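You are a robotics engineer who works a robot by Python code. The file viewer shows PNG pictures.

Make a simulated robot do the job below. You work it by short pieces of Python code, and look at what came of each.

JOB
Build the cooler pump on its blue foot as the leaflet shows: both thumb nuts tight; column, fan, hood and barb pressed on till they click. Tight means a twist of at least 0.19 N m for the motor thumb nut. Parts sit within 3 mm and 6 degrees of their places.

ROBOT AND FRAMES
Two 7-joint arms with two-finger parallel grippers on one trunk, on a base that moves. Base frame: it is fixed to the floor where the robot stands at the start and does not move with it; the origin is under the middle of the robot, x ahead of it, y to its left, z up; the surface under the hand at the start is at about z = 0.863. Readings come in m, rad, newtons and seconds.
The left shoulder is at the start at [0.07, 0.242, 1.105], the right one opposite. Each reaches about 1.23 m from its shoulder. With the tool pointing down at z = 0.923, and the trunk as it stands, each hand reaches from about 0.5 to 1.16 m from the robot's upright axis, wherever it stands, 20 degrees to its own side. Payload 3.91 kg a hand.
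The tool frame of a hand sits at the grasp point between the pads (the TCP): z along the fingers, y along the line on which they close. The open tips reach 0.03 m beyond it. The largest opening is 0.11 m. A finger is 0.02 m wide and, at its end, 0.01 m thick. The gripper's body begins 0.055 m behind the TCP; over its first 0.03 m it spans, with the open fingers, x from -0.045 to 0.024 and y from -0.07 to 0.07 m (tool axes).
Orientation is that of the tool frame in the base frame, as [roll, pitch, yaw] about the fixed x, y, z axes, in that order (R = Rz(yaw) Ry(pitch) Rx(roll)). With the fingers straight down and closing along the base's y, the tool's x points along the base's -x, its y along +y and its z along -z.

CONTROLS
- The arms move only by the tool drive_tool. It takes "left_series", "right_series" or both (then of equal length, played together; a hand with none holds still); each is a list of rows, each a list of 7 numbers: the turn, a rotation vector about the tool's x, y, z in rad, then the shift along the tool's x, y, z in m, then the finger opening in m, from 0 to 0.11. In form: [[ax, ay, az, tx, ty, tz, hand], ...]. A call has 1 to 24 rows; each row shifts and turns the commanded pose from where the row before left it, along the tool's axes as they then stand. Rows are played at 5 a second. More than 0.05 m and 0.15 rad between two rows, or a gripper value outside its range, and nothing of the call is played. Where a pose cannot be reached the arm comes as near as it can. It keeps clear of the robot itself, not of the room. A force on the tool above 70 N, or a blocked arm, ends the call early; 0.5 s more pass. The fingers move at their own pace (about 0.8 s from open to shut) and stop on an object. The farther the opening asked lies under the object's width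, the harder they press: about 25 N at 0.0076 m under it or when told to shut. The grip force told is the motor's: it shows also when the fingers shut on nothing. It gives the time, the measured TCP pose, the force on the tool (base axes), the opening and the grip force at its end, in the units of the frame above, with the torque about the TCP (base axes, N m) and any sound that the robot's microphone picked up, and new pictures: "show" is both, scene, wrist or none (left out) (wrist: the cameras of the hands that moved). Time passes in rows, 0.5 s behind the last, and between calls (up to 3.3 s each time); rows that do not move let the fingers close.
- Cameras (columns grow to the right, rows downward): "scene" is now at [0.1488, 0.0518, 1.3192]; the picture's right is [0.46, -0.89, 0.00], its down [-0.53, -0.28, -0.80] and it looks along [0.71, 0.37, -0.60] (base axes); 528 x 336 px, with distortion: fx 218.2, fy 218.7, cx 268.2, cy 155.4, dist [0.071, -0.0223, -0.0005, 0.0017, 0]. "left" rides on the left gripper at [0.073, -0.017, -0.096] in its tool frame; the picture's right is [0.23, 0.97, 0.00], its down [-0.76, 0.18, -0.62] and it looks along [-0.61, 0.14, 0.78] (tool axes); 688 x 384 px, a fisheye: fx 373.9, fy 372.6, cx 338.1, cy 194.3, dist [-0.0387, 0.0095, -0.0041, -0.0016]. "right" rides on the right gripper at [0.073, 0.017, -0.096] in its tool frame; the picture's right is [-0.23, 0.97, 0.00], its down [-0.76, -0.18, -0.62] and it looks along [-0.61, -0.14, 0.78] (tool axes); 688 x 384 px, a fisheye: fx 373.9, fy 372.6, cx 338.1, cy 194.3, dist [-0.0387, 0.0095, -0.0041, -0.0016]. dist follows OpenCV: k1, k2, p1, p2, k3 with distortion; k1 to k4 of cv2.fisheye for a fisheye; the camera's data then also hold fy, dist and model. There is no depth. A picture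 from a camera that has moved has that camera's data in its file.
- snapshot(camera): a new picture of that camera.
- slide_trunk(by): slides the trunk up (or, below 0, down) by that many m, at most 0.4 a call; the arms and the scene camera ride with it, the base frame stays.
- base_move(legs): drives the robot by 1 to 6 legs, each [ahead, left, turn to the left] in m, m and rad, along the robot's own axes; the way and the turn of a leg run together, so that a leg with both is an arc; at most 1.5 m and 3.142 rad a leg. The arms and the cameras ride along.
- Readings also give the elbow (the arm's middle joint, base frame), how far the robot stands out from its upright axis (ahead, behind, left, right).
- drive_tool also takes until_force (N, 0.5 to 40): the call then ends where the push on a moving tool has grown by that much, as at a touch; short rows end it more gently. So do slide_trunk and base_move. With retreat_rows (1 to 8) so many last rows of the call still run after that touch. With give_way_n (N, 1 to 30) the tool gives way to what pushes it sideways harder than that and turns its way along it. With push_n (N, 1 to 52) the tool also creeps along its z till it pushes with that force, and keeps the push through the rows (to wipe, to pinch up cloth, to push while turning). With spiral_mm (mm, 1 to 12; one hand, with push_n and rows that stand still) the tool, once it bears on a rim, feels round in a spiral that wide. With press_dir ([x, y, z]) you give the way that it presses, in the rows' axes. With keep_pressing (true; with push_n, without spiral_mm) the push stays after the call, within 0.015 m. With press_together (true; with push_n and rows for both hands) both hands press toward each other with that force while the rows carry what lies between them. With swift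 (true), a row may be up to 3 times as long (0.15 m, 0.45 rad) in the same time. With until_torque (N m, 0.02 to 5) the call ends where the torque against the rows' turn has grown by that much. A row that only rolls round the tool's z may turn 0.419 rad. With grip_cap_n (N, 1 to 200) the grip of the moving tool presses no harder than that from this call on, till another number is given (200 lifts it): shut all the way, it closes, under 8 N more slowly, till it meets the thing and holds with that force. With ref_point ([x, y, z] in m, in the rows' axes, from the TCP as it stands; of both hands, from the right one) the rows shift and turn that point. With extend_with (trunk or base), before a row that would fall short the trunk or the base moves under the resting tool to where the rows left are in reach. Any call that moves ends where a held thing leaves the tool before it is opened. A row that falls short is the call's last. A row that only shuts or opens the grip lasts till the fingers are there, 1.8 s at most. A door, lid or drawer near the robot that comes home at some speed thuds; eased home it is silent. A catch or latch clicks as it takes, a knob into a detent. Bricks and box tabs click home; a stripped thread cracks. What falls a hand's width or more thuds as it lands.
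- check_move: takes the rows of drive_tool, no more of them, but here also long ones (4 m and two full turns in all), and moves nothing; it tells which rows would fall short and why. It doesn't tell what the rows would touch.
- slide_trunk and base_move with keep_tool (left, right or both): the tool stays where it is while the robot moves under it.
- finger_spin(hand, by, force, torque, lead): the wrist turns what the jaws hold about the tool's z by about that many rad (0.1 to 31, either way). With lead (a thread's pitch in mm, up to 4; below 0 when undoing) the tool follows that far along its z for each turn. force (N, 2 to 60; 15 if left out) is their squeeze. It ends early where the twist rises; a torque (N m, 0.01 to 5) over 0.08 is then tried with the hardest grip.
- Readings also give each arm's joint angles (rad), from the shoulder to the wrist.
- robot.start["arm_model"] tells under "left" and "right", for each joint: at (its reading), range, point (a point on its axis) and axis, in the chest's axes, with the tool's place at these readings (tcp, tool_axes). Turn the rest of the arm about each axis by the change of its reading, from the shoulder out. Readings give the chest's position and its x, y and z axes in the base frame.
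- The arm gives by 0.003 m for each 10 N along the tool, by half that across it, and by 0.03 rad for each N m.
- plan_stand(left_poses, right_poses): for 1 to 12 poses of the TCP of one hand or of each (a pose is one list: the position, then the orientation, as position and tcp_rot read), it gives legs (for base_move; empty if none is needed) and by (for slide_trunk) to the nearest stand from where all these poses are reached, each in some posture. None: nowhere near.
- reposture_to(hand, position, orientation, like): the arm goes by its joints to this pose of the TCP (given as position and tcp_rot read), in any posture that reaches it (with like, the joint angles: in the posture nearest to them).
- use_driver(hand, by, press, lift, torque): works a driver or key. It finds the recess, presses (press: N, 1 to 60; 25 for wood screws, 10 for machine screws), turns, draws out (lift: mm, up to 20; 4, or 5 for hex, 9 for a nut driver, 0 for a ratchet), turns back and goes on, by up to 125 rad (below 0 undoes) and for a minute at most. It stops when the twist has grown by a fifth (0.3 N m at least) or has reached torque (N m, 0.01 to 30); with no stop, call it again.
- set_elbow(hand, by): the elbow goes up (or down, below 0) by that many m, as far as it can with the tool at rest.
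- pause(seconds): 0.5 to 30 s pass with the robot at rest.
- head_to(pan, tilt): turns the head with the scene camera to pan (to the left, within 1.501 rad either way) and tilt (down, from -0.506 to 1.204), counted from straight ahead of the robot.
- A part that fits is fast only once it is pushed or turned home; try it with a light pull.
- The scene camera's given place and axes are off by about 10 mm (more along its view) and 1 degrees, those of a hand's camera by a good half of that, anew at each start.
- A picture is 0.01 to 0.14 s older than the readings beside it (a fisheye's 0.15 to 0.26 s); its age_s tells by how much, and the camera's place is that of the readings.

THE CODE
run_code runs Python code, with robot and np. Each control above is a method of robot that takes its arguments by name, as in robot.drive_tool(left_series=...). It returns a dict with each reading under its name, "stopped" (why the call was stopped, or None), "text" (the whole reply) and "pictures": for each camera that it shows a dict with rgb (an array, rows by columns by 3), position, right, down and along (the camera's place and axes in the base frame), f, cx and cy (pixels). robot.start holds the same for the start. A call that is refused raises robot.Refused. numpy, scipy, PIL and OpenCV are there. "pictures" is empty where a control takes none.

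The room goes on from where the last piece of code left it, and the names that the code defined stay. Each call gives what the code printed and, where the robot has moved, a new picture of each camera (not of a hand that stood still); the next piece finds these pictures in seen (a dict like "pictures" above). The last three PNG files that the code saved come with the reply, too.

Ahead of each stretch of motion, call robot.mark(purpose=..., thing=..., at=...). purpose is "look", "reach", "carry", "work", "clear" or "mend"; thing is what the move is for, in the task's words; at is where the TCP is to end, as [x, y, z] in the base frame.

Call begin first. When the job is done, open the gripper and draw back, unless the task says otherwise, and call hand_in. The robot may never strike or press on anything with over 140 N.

Request:
begin()

```text
The code runs in /workdir/runs/start0.
time_s: 0.0
left_position: [0.5556, 0.7167, 1.1959]
left_tcp_rot: [3.14, 0.0, 3.14]
left_ft_force: [0.7, -0.1, 0.0]
left_torque: [0.01, 0.03, -0.02]
left_width: 0.1098
left_grip_force: 0.0
left_joint angles: [0.265, 1.803, 0.079, 1.744, 1.859, -1.859, 0.192]
left_elbow: [0.0721, 0.7696, 1.2376]
right_position: [0.7391, 0.0535, 1.1262]
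right_tcp_rot: [-3.14, 0.0, 3.14]
right_ft_force: [-1.0, 0.8, -0.7]
right_torque: [0.02, 0.0, 0.02]
right_width: 0.11
right_grip_force: 0.0
right_joint angles: [1.606, 0.351, -1.199, 1.677, -1.499, 1.943, -1.796]
right_elbow: [0.5867, -0.3962, 1.1371]
trunk travel left (down, up): [-0.55, 0.39]
robot x, y, heading: [-0.0011, -0.002, 0.004]
stands out: [0.792, 0.27, 0.854, 0.478]
chest position: [0.0098, 0.0056, 1.1041]
chest axes: [[1.0, 0.0, -0.008], [0.0, 1.0, -0.0044], [0.008, 0.0044, 1.0]]
head pan, tilt: [0.48, 0.634]
at 0 s; pictures: scene, right, left
```

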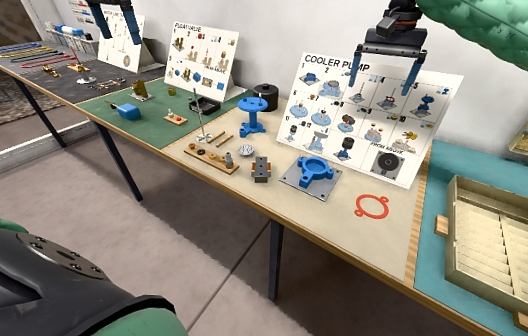

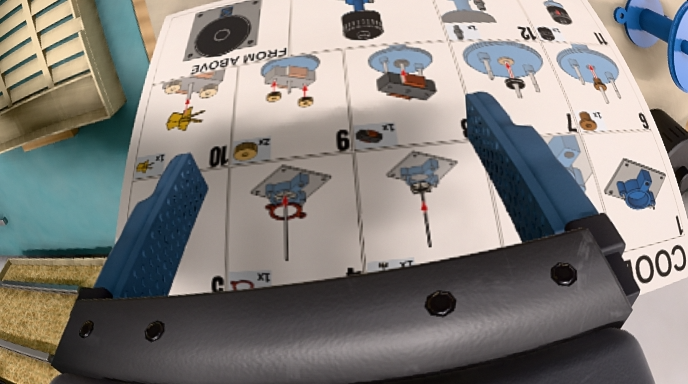

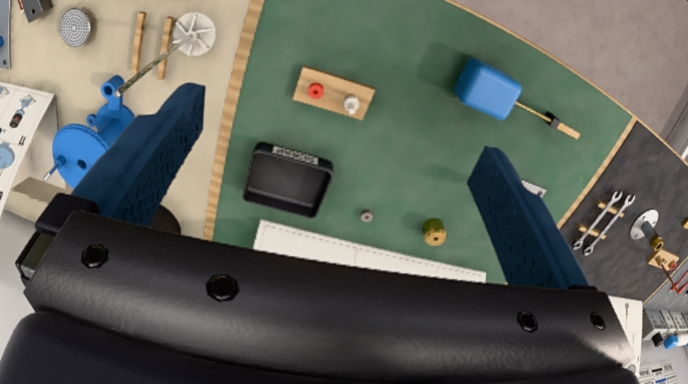

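```python
import numpy as np, cv2, os
from PIL import Image
print(os.getcwd())
print(robot.start.keys())
for k,v in robot.start.items():
    if k not in('pictures','text'): print(k,v)
P=robot.start['pictures']
for c in P:
    print(c,{k:v for k,v in P[c].items() if k!='rgb'})
def save(img,name,s=1,box=None):
    im=Image.fromarray(np.asarray(img).astype(np.uint8))
    if box: im=im.crop(box)
    if s!=1: im=im.resize((int(im.width*s),int(im.height*s)),Image.LANCZOS)
    im.save(name)
save(P['scene']['rgb'],'s.png',5,(150,30,480,240))
save(P['right']['rgb'][::-1,::-1],'r.png',2.5)
save(P['left']['rgb'],'l.png',2.5)
print([m for m in dir(robot) if not m.startswith('_')])
```

```text
/workdir/runs/start0
dict_keys(['stopped', 'text', 'time_s', 'left_position', 'left_tcp_rot', 'left_ft_force', 'left_torque', 'left_width', 'left_grip_force', 'left_joint angles', 'left_elbow', 'right_position', 'right_tcp_rot', 'right_ft_force', 'right_torque', 'right_width', 'right_grip_force', 'right_joint angles', 'right_elbow', 'trunk travel left (down, up)', 'robot x, y, heading', 'stands out', 'chest position', 'chest axes', 'head pan, tilt', 'pictures', 'arm_model'])
stopped None
time_s 0.0
left_position [0.5556, 0.7167, 1.1959]
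left_tcp_rot [3.14, 0.0, 3.14]
left_ft_force [0.7, -0.1, 0.0]
left_torque [0.01, 0.03, -0.02]
left_width 0.1098
left_grip_force 0.0
left_joint angles [0.265, 1.803, 0.079, 1.744, 1.859, -1.859, 0.192]
left_elbow [0.0721, 0.7696, 1.2376]
right_position [0.7391, 0.0535, 1.1262]
right_tcp_rot [-3.14, 0.0, 3.14]
right_ft_force [-1.0, 0.8, -0.7]
right_torque [0.02, 0.0, 0.02]
right_width 0.11
right_grip_force 0.0
right_joint angles [1.606, 0.351, -1.199, 1.677, -1.499, 1.943, -1.796]
right_elbow [0.5867, -0.3962, 1.1371]
trunk travel left (down, up) [-0.55, 0.39]
robot x, y, heading [-0.0011, -0.002, 0.004]
stands out [0.792, 0.27, 0.854, 0.478]
chest position [0.0098, 0.0056, 1.1041]
chest axes [[1.0, 0.0, -0.008], [0.0, 1.0, -0.0044], [0.008, 0.0044, 1.0]]
head pan, tilt [0.48, 0.634]
arm_model {'left': {'at': [0.26477, 1.80362, 0.07784, 1.74341, 1.85843, -1.85947, 0.19234], 'range': [[-1.15192, 2.96706], [-0.40143, 2.56563], [-2.56563, 2.56563], [0.03491, 2.51327], [-2.86234, 2.86234], [-2.00713, 2.00713], [-3.00197, 3.00197]], 'point': [[0.0612, 0.151, 0.0019], [0.0612, 0.2376, 0.0023], [0.0511, 0.3953, 0.039], [0.0624, 0.7626, 0.1374], [0.2157, 0.7683, 0.1954], [0.5336, 0.7051, 0.2964], [0.5344, 0.7056, 0.2414]], 'axis': [[0.0, -1.0, -0.0044], [0.963, -0.0012, 0.2694], [0.0622, -0.972, -0.2265], [0.3362, 0.2341, -0.9122], [-0.9364, 0.1861, -0.2974], [-0.1914, -0.9814, -0.0114], [-0.0152, -0.0087, 0.9998]], 'slides': [False, False, False, False, False, False, False], 'tcp': [0.5365, 0.7067, 0.1064], 'tool_axes': [[-0.9999, 0.0004, -0.0152], [0.0003, 1.0, 0.0087], [0.0152, 0.0087, -0.9998]]}, 'right': {'at': [1.60658, 0.35099, -1.19974, 1.67691, -1.49906, 1.94308, -1.79664], 'range': [[-1.15192, 2.96706], [-0.40143, 2.56563], [-2.56563, 2.56563], [0.03491, 2.51327], [-2.86234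, 2.86234], [-2.00713, 2.00713], [-3.00197, 3.00197]], 'point': [[0.0612, -0.1608, 0.0005], [0.0612, -0.2474, 0.0001], [0.2134, -0.3032, 0.0066], [0.5798, -0.4009, 0.0356], [0.6481, -0.2656, 0.0983], [0.717, 0.0416, 0.2252], [0.7179, 0.042, 0.1702]], 'axis': [[0.0, -1.0, -0.0044], [0.0437, 0.0044, -0.999], [0.9382, -0.3439, 0.0395], [-0.1652, -0.3445, 0.9241], [0.2031, 0.905, 0.3737], [-0.9745, 0.2241, -0.0131], [0.0152, 0.0077, -0.9999]], 'slides': [False, False, False, False, False, False, False], 'tcp': [0.7199, 0.043, 0.0352], 'tool_axes': [[-0.9999, 0.0001, -0.0152], [0.0, 1.0, 0.0077], [0.0152, 0.0077, -0.9999]]}}
scene {'position': array([0.1488, 0.0518, 1.3192]), 'right': array([ 4.624e-01, -8.867e-01,  2.000e-04]), 'down': array([-0.531 , -0.2772, -0.8007]), 'along': array([ 0.7101,  0.3702, -0.599 ]), 'f': 218.2, 'cx': 268.2, 'cy': 155.4, 'fy': 218.7, 'dist': array([ 0.071 , -0.0223, -0.0005,  0.0017,  0.    ]), 'model': 'radial', 'age_s': 0.042}
right {'position': array([0.6641, 0.0701, 1.2218]), 'right': array([ 0.2279,  0.9737, -0.0028]), 'down': array([ 0.7615, -0.1764,  0.6237]), 'along': array([ 0.6068, -0.1443, -0.7817]), 'f': 373.9, 'cx': 338.1, 'cy': 194.3, 'fy': 372.6, 'dist': array([-0.0387,  0.0095, -0.0041, -0.0016]), 'model': 'fisheye', 'age_s': 0.213}
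left {'position': array([0.483 , 0.7   , 1.2903]), 'right': array([-0.2268,  0.9739,  0.0011]), 'down': array([0.7626, 0.1769, 0.6223]), 'along': array([ 0.6058,  0.142 , -0.7828]), 'f': 373.9, 'cx': 338.1, 'cy': 194.3, 'fy': 372.6, 'dist': array([-0.0387,  0.0095, -0.0041, -0.0016]), 'model': 'fisheye', 'age_s': 0.243}
['Refused', 'start']
at 0 s; pictures: s.png, r.png, l.png
```

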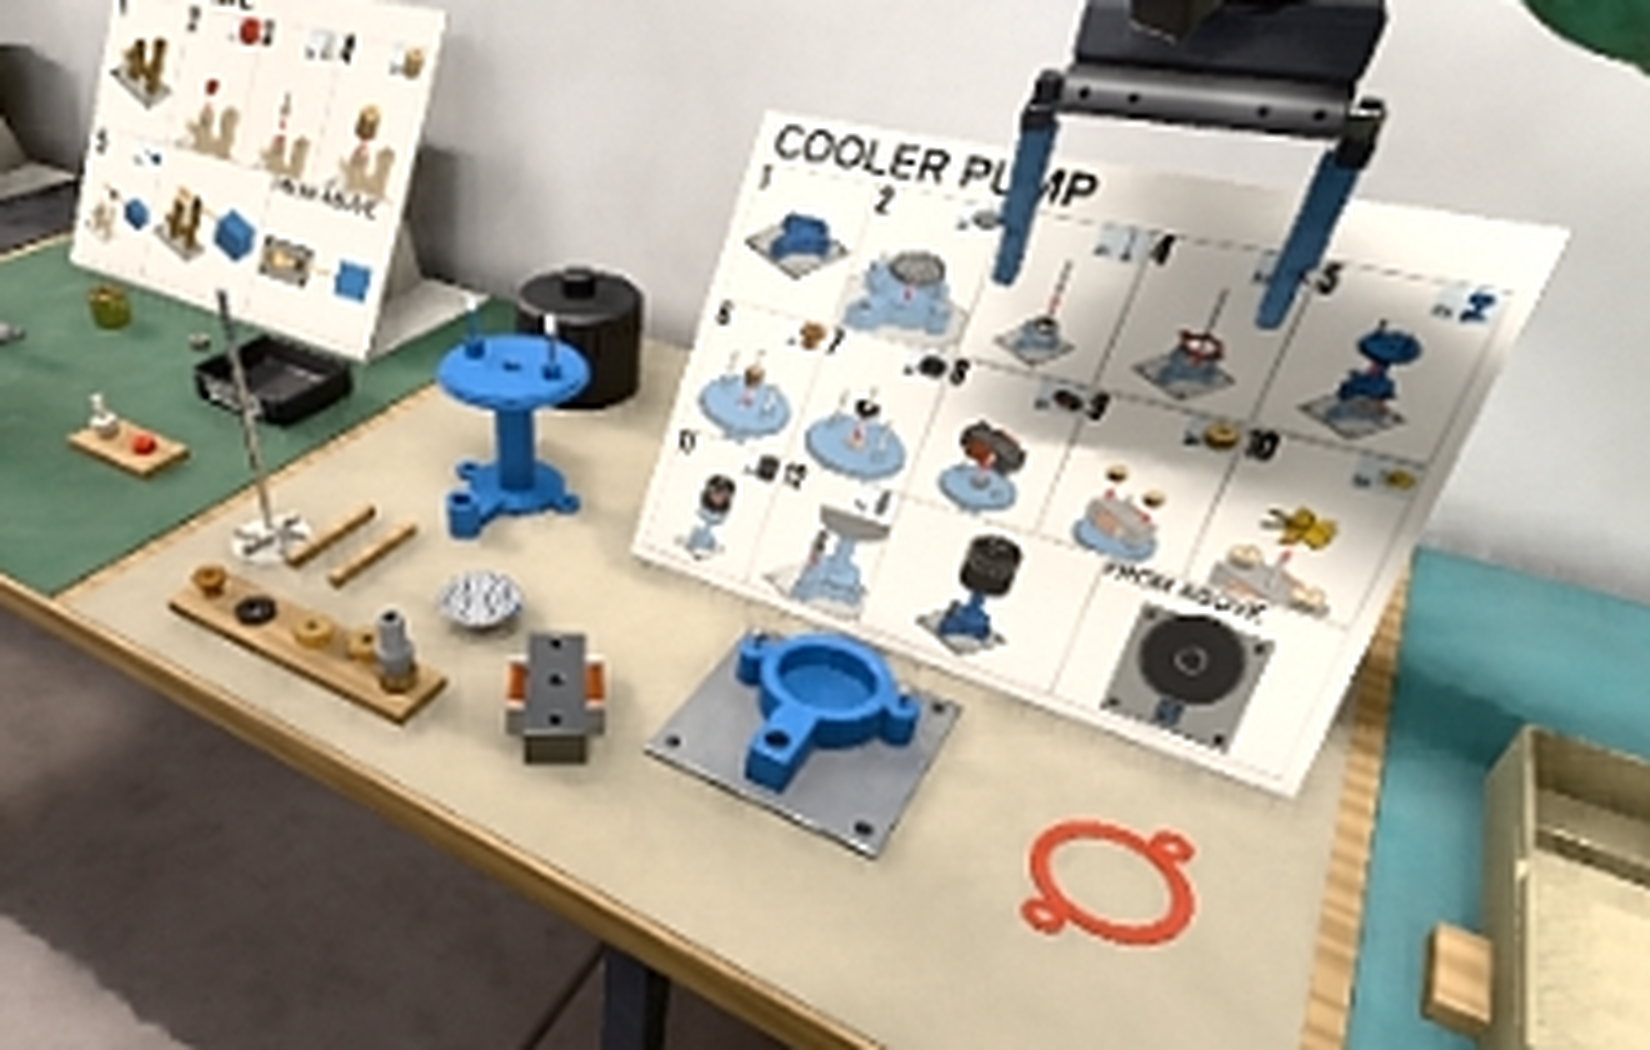

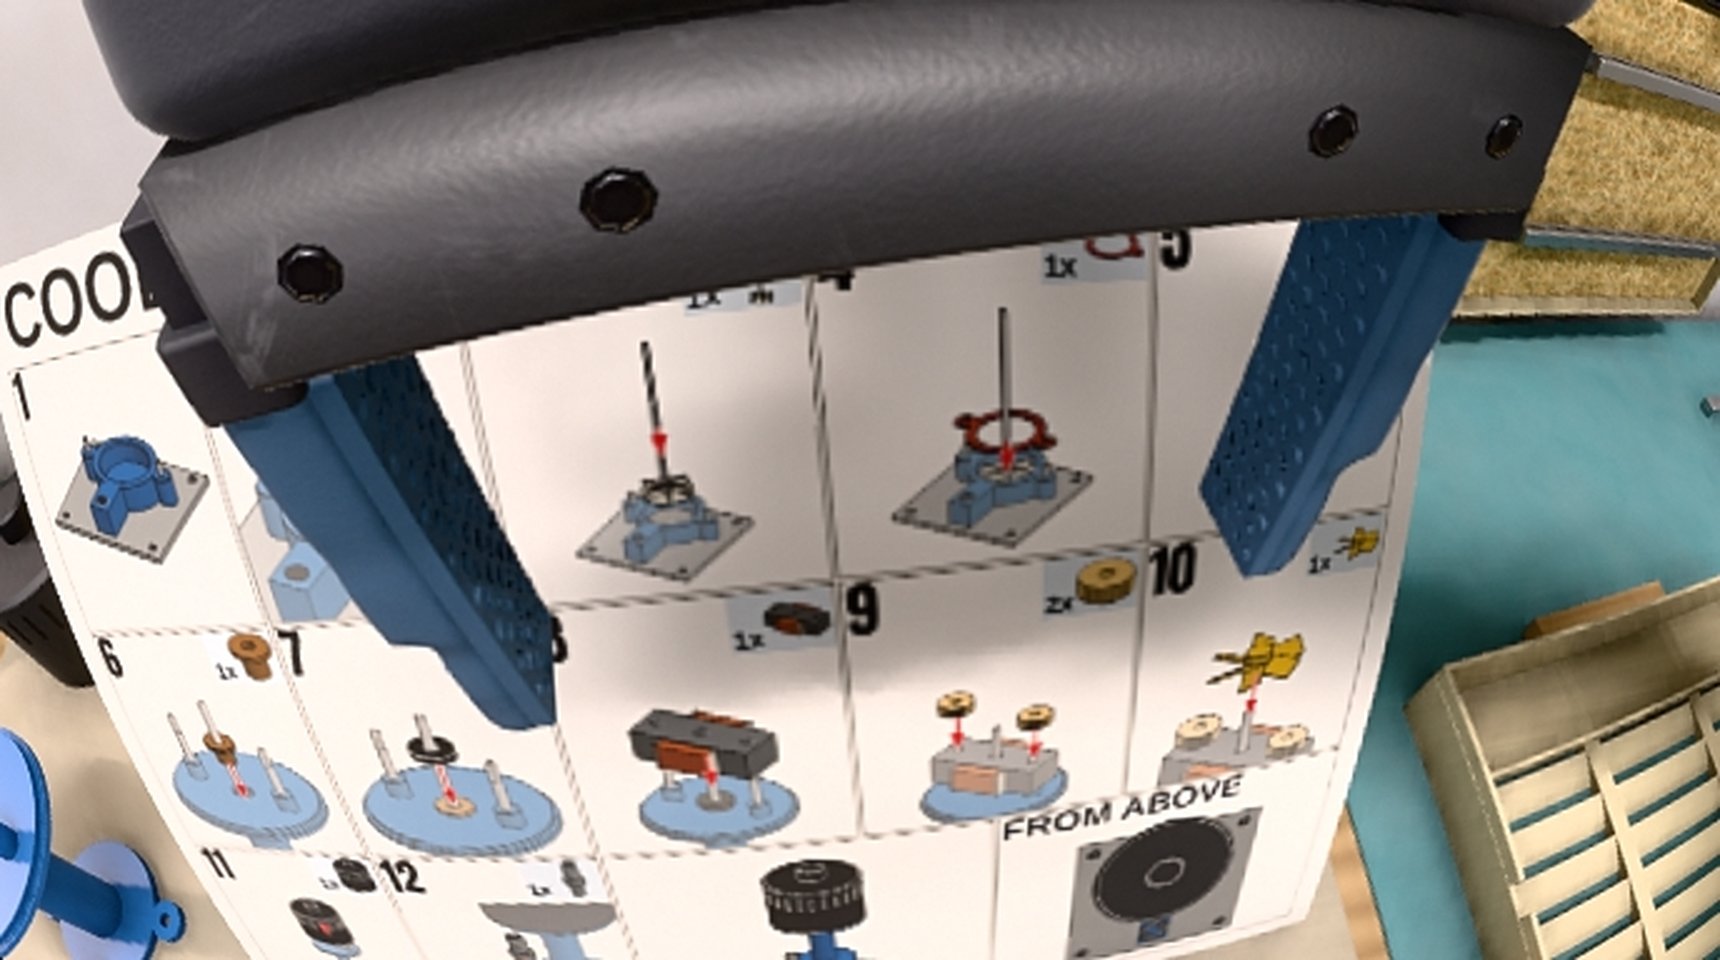

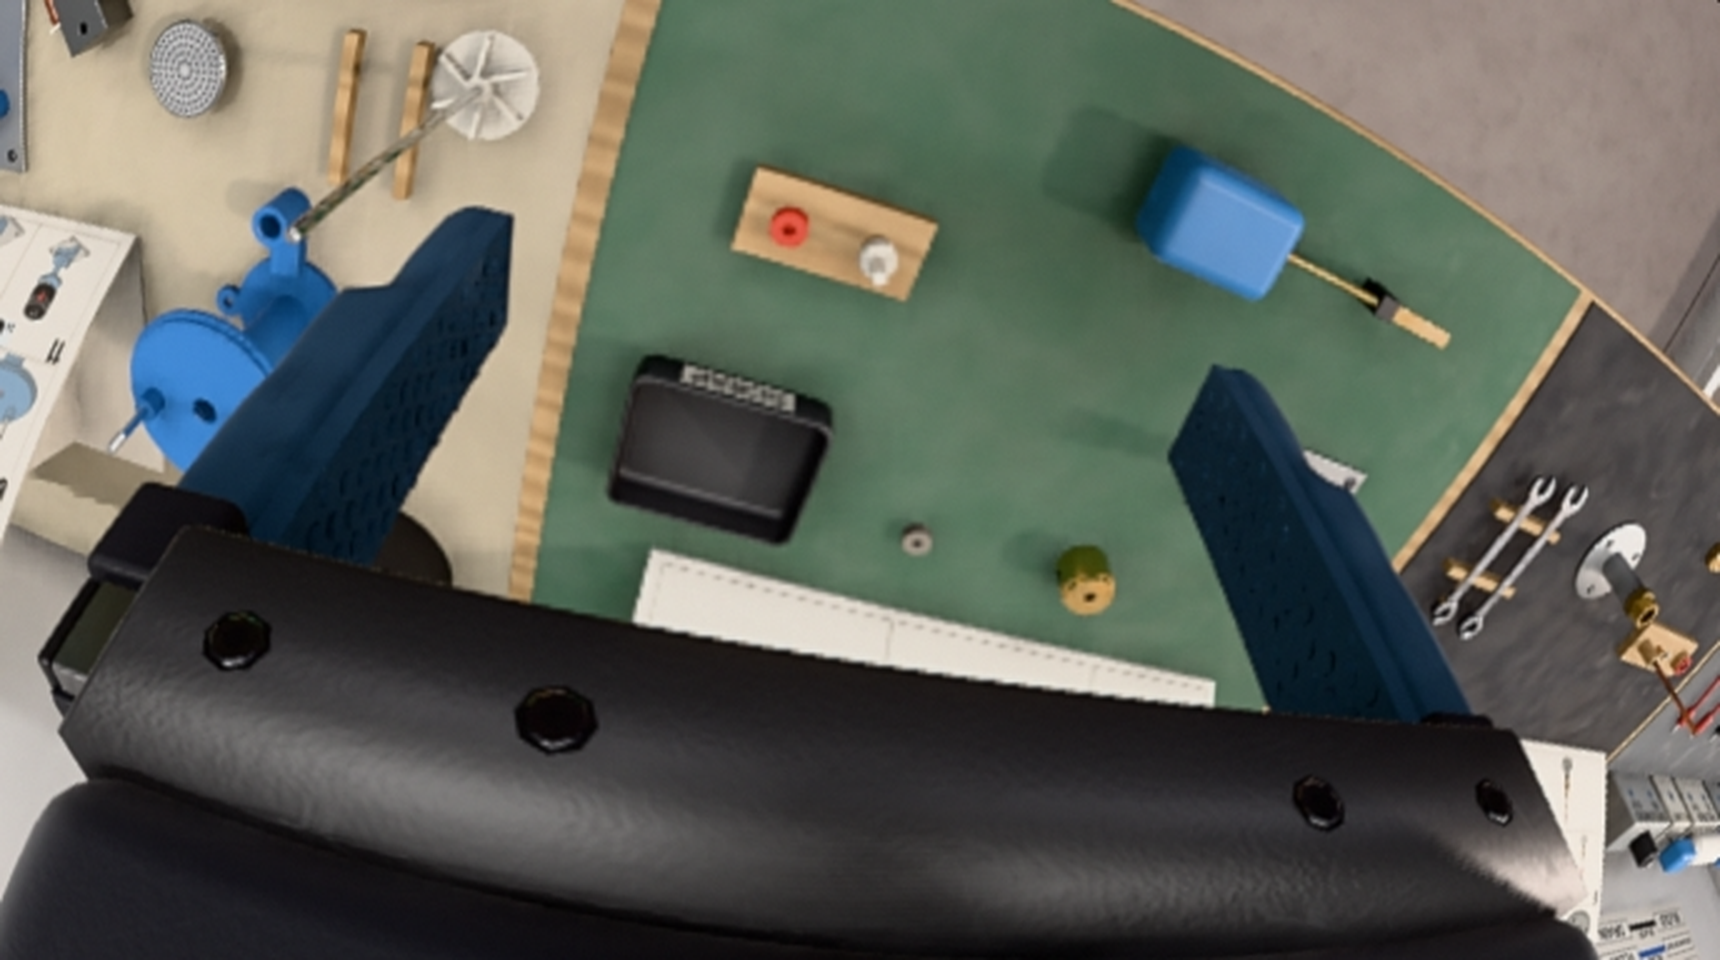

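```python
from scipy.spatial.transform import Rotation as Rot
import pickle, copy
def camR(c): 
    M=np.stack([c['right'],c['down'],c['along']],1).astype(float)
    u,s,vt=np.linalg.svd(M); return u@vt
def camK(c): return np.array([[c['f'],0,c['cx']],[0,c.get('fy',c['f']),c['cy']],[0,0,1.]])
def rays(c,uv):
    uv=np.asarray(uv,float).reshape(-1,1,2)
    if c['model']=='fisheye': p=cv2.fisheye.undistortPoints(uv,camK(c),np.asarray(c['dist'],float))
    else: p=cv2.undistortPoints(uv,camK(c),np.asarray(c['dist'],float))
    p=p.reshape(-1,2); d=np.c_[p,np.ones(len(p))]@camR(c).T
    return d/np.linalg.norm(d,axis=1,keepdims=True)
def onz(c,uv,z):
    d=rays(c,uv); o=np.asarray(c['position'],float)
    return (o+d*((z-o[2])/d[:,2])[:,None]).squeeze()
def proj(c,X):
    X=np.asarray(X,float); sh=X.shape[:-1]
    p=(X.reshape(-1,3)-c['position'])@camR(c)
    k=c['dist']
    if c['model']=='fisheye':
        r=np.hypot(p[:,0],p[:,1])+1e-12; th=np.arctan2(r,p[:,2])
        td=th*(1+k[0]*th**2+k[1]*th**4+k[2]*th**6+k[3]*th**8)
        x=p[:,0]/r*td; y=p[:,1]/r*td
        bad=th>1.35
    else:
        a=p[:,0]/p[:,2]; b=p[:,1]/p[:,2]; r2=a*a+b*b
        f=1+k[0]*r2+k[1]*r2**2+k[4]*r2**3
        x=a*f+2*k[2]*a*b+k[3]*(r2+2*a*a); y=b*f+k[2]*(r2+2*b*b)+2*k[3]*a*b
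        bad=(p[:,2]<=0)|(r2>3.2)
    uv=np.stack([c['f']*x+c['cx'],c['fy']*y+c['cy']],-1); uv[bad]=-1000
    return uv.reshape(sh+(2,))
def tri(obs):
    A=np.zeros((3,3)); b=np.zeros(3); L=[]
    for c,uv in obs:
        d=rays(c,uv)[0]; M=np.eye(3)-np.outer(d,d); A+=M; b+=M@c['position']; L.append((M,c['position']))
    X=np.linalg.solve(A,b)
    return X,[np.linalg.norm(M@(X-o)) for M,o in L]
np.set_printoptions(precision=4,suppress=True,linewidth=150)
S0,R0,L0=P['scene'],P['right'],P['left']
for n,uv in dict(gasket=(150+1112/5,30+882/5),plateA=(150+645/5,30+750/5),plateB=(150+873/5,30+857/5),plateC=(150+962/5,30+705/5),strainer=(150+482/5,30+610/5),motor=(150+555/5,30+715/5),shaft=(150+272/5,30+545/5),column=(150+515/5,30+495/5),hood=(150+580/5,30+380/5),bush=(150+210/5,30+590/5),barb=(150+397/5,30+685/5),leafL=(150+632/5,30+555/5),leafR=(150+1293/5,30+798/5)).items():
    print(n,onz(S0,uv,0.863))
robot.mark(purpose='look',thing='fan',at=robot.start['right_position'])
r=robot.head_to(pan=-0.45,tilt=0.6)
S1=r['pictures']['scene']; print(r['text'])
save(S1['rgb'],'s.png',3)
```

```text
gasket [ 0.6182 -0.0114  0.863 ]
plateA [0.5946 0.2473 0.863 ]
plateB [0.5762 0.1025 0.863 ]
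plateC [0.7251 0.088  0.863 ]
strainer [0.6715 0.4119 0.863 ]
motor [0.5972 0.3111 0.863 ]
shaft [0.669  0.6006 0.863 ]
column [0.8224 0.4742 0.863 ]
hood [1.0473 0.5327 0.863 ]
bush [0.6012 0.5996 0.863 ]
barb [0.5754 0.4166 0.863 ]
leafL [0.7854 0.3483 0.863 ]
leafR [ 0.73   -0.0916  0.863 ]
time_s: 1.6
left_position: [0.5554, 0.7173, 1.1938]
left_tcp_rot: [3.141, -0.001, 3.14]
left_ft_force: [0.4, -0.1, 0.5]
left_torque: [0.01, 0.02, 0.0]
left_width: 0.1098
left_grip_force: 0.1
left_joint angles: [0.264, 1.803, 0.079, 1.744, 1.859, -1.861, 0.192]
left_elbow: [0.0724, 0.7667, 1.2331]
right_position: [0.739, 0.0535, 1.1259]
right_tcp_rot: [-3.14, -0.002, 3.14]
right_ft_force: [0.2, 1.0, 0.2]
right_torque: [-0.01, 0.0, 0.0]
right_width: 0.11
right_grip_force: 0.0
right_joint angles: [1.606, 0.351, -1.201, 1.677, -1.499, 1.944, -1.796]
right_elbow: [0.59, -0.3968, 1.1357]
trunk travel left (down, up): [-0.55, 0.39]
robot x, y, heading: [-0.0011, -0.002, 0.004]
stands out: [0.792, 0.27, 0.854, 0.478]
chest position: [0.0098, 0.0056, 1.1041]
chest axes: [[1.0, 0.0, -0.008], [0.0, 1.0, -0.0044], [0.008, 0.0044, 1.0]]
head pan, tilt: [-0.452, 0.599]
at 2 s; pictures: scene, s.png
```

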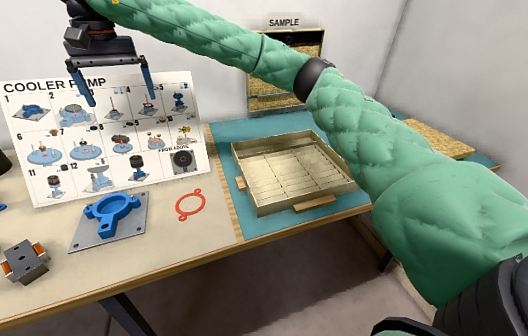

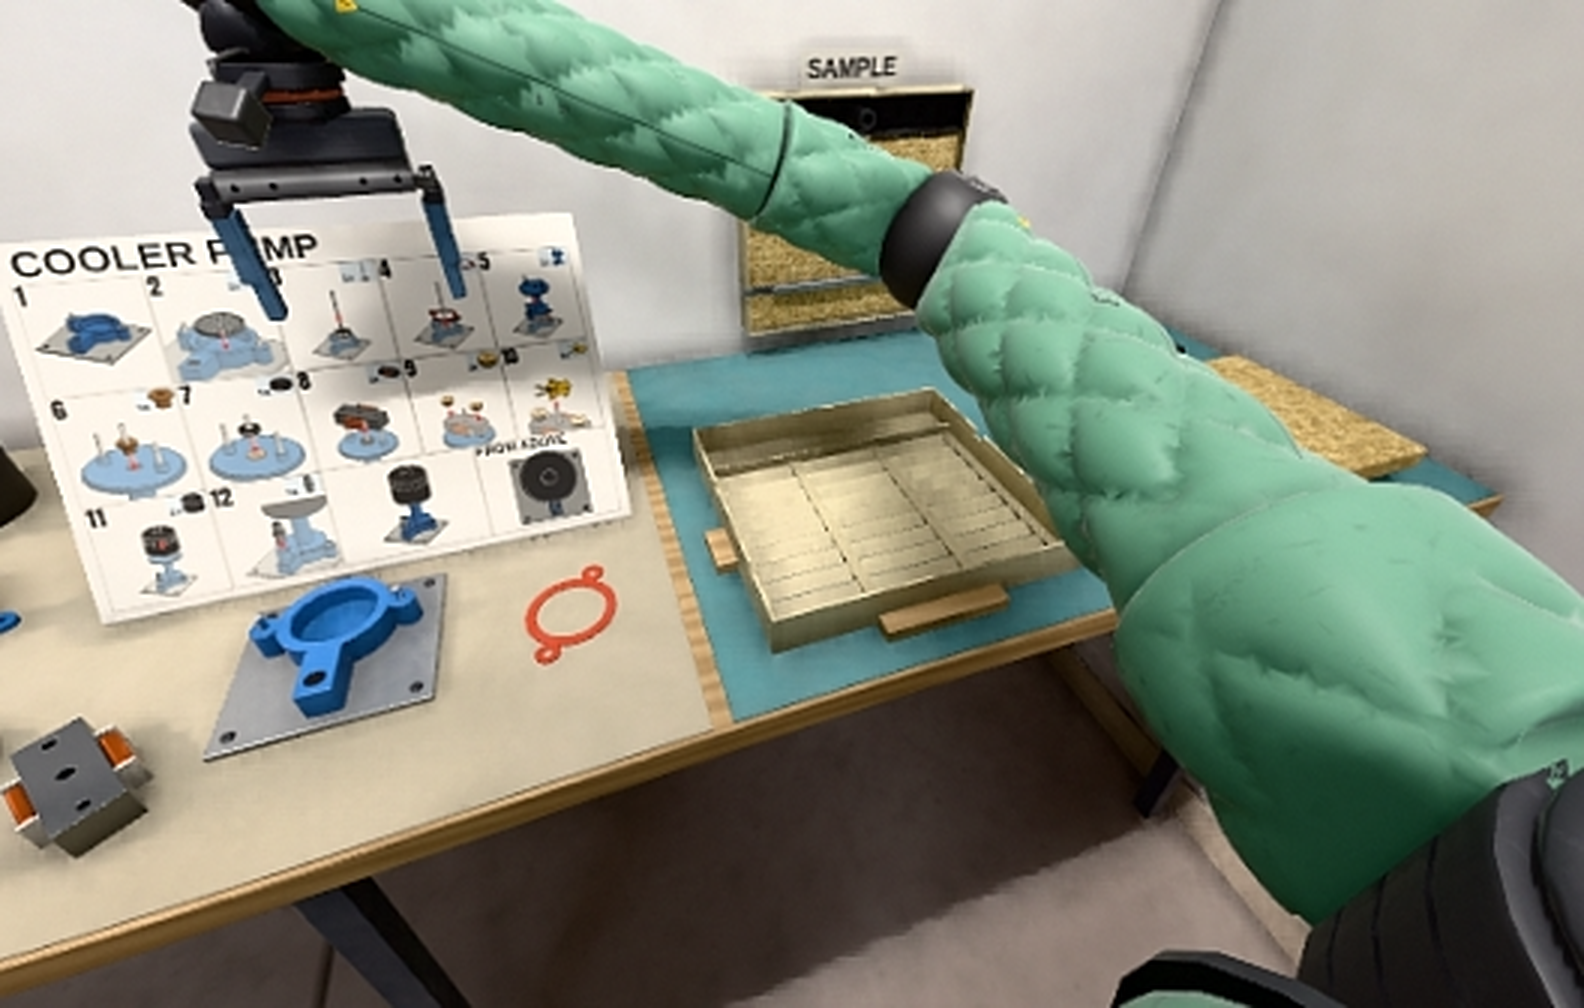

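```python
r=robot.head_to(pan=0.42,tilt=0.55)
S2=r['pictures']['scene']
save(S2['rgb'],'s.png',6,(130,60,400,250))
L1=robot.snapshot(camera='left')['pictures']['left']
save(L1['rgb'][::-1,::-1],'l.png',5,(340,90,688,384))
```

```text
at 3 s; pictures: scene, s.png, l.png
```

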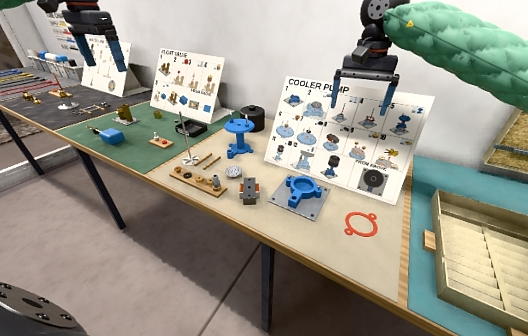

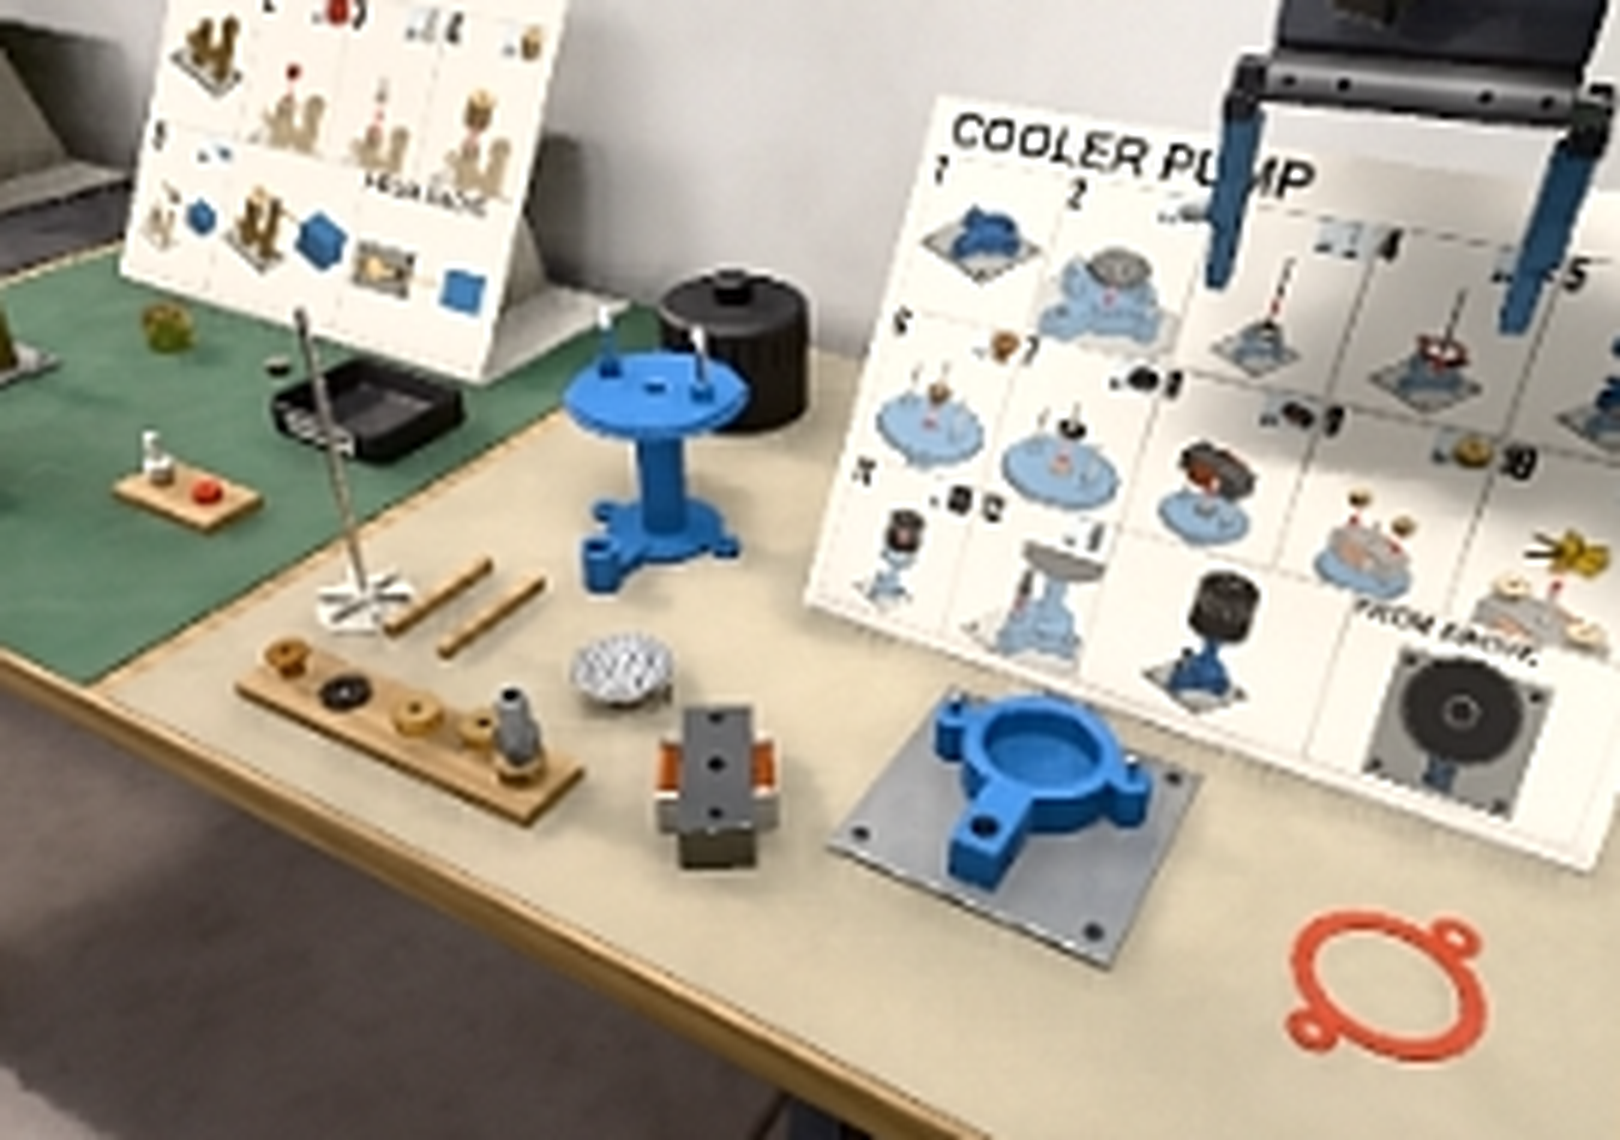

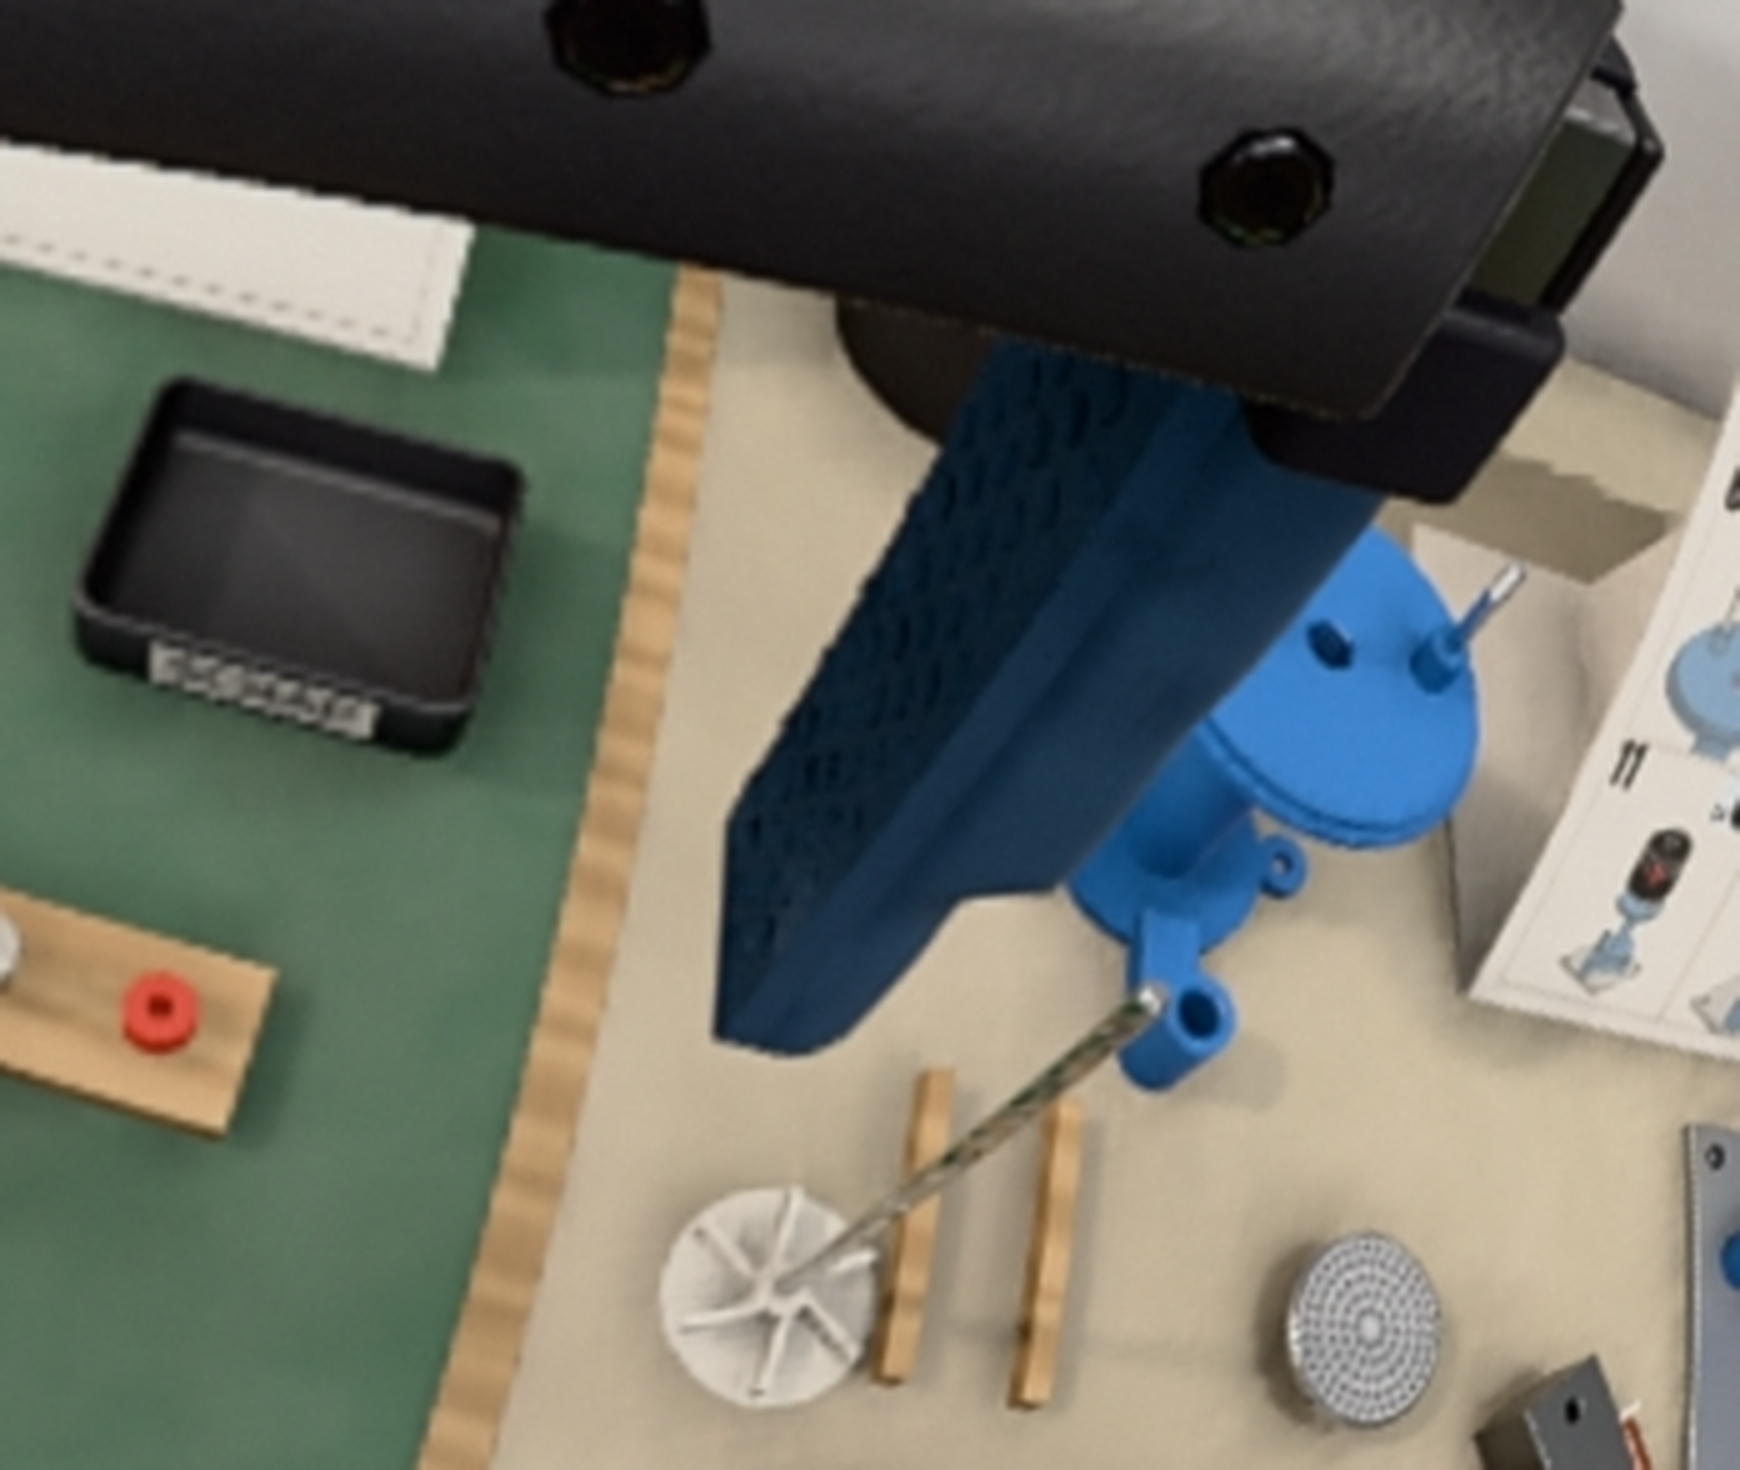

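```python
def s2(u,v): return (130+(u+.5)/6-.5,60+(v+.5)/6-.5)
def l1(u,v): return (687-(340+(u+.5)/5-.5),383-(90+(v+.5)/5-.5))
for n,a,b in [('shaft top',(299,312),(1153,995)),('shaft base',(366,597),(772,1297)),('strainer top',(621,667),(1369,1328)),('col hole',(656,387),(1331,644)),('stud top',(698,329),(1515,570)),('col socket',(599,547),(1203,1012)),('col ear',(726,543),(1283,865)),('motor hole',(716,717),(1573,1410)),('leaf corner',(804,604),(1467,997)),('red',(207,487),(161,1005))]:
    print(n,tri([(S2,s2(*a)),(L1,l1(*b))]))
def ortho(c,x0,x1,y0,y1,z,res=0.0005,grid=0.05):
    xs=np.arange(x1,x0,-res); ys=np.arange(y1,y0,-res)
    X=np.stack(list(np.meshgrid(xs,ys,indexing='ij'))+[np.full((len(xs),len(ys)),z)],-1)
    uv=proj(c,X).astype(np.float32)
    im=cv2.remap(np.ascontiguousarray(c['rgb']),uv[...,0],uv[...,1],cv2.INTER_CUBIC)
    if grid:
        for x in np.arange(np.ceil(x0/grid)*grid,x1,grid):
            i=int(round((x1-x)/res)); 
            if 0<=i<im.shape[0]: im[i,::4]=(255,0,255); cv2.putText(im,'%.3f'%x,(2,i-2),0,0.45,(255,0,0),1)
        for y in np.arange(np.ceil(y0/grid)*grid,y1,grid):
            j=int(round((y1-y)/res)); 
            if 0<=j<im.shape[1]: im[::4,j]=(255,0,255); cv2.putText(im,'%.3f'%y,(j+2,14),0,0.45,(255,0,0),1)
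    return im
save(ortho(S2,0.45,1.2,-0.15,0.8,0.863,0.0007),'s.png')
save(ortho(L1,0.45,1.2,-0.15,0.8,0.863,0.0007),'l.png')
```

```text
shaft top (array([0.6123, 0.5573, 1.076 ]), [np.float64(0.015336665813593619), np.float64(0.01533666581359345)])
shaft base (array([0.6124, 0.5585, 0.908 ]), [np.float64(0.014928993866095367), np.float64(0.014928993866095301)])
strainer top (array([0.6126, 0.3866, 0.9079]), [np.float64(0.014699092344666053), np.float64(0.014699092344666103)])
col hole (array([0.7556, 0.4412, 0.9959]), [np.float64(0.017364733656738573), np.float64(0.017364733656738594)])
stud top (array([0.7537, 0.4082, 1.0372]), [np.float64(0.017541306519636125), np.float64(0.017541306519636004)])
col socket (array([0.6901, 0.448 , 0.9234]), [np.float64(0.015355556753477013), np.float64(0.015355556753477044)])
col ear (array([0.7522, 0.3985, 0.9021]), [np.float64(0.01729581274573663), np.float64(0.017295812745736938)])
motor hole (array([0.5862, 0.3148, 0.9159]), [np.float64(0.015164539728790376), np.float64(0.015164539728790335)])
leaf corner (array([0.7175, 0.3281, 0.898 ]), [np.float64(0.016139600186502234), np.float64(0.01613960018650197)])
red (array([0.6476, 0.7054, 0.9311]), [np.float64(0.013409120835851898), np.float64(0.013409120835851907)])
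at 3 s; pictures: s.png, l.png
```

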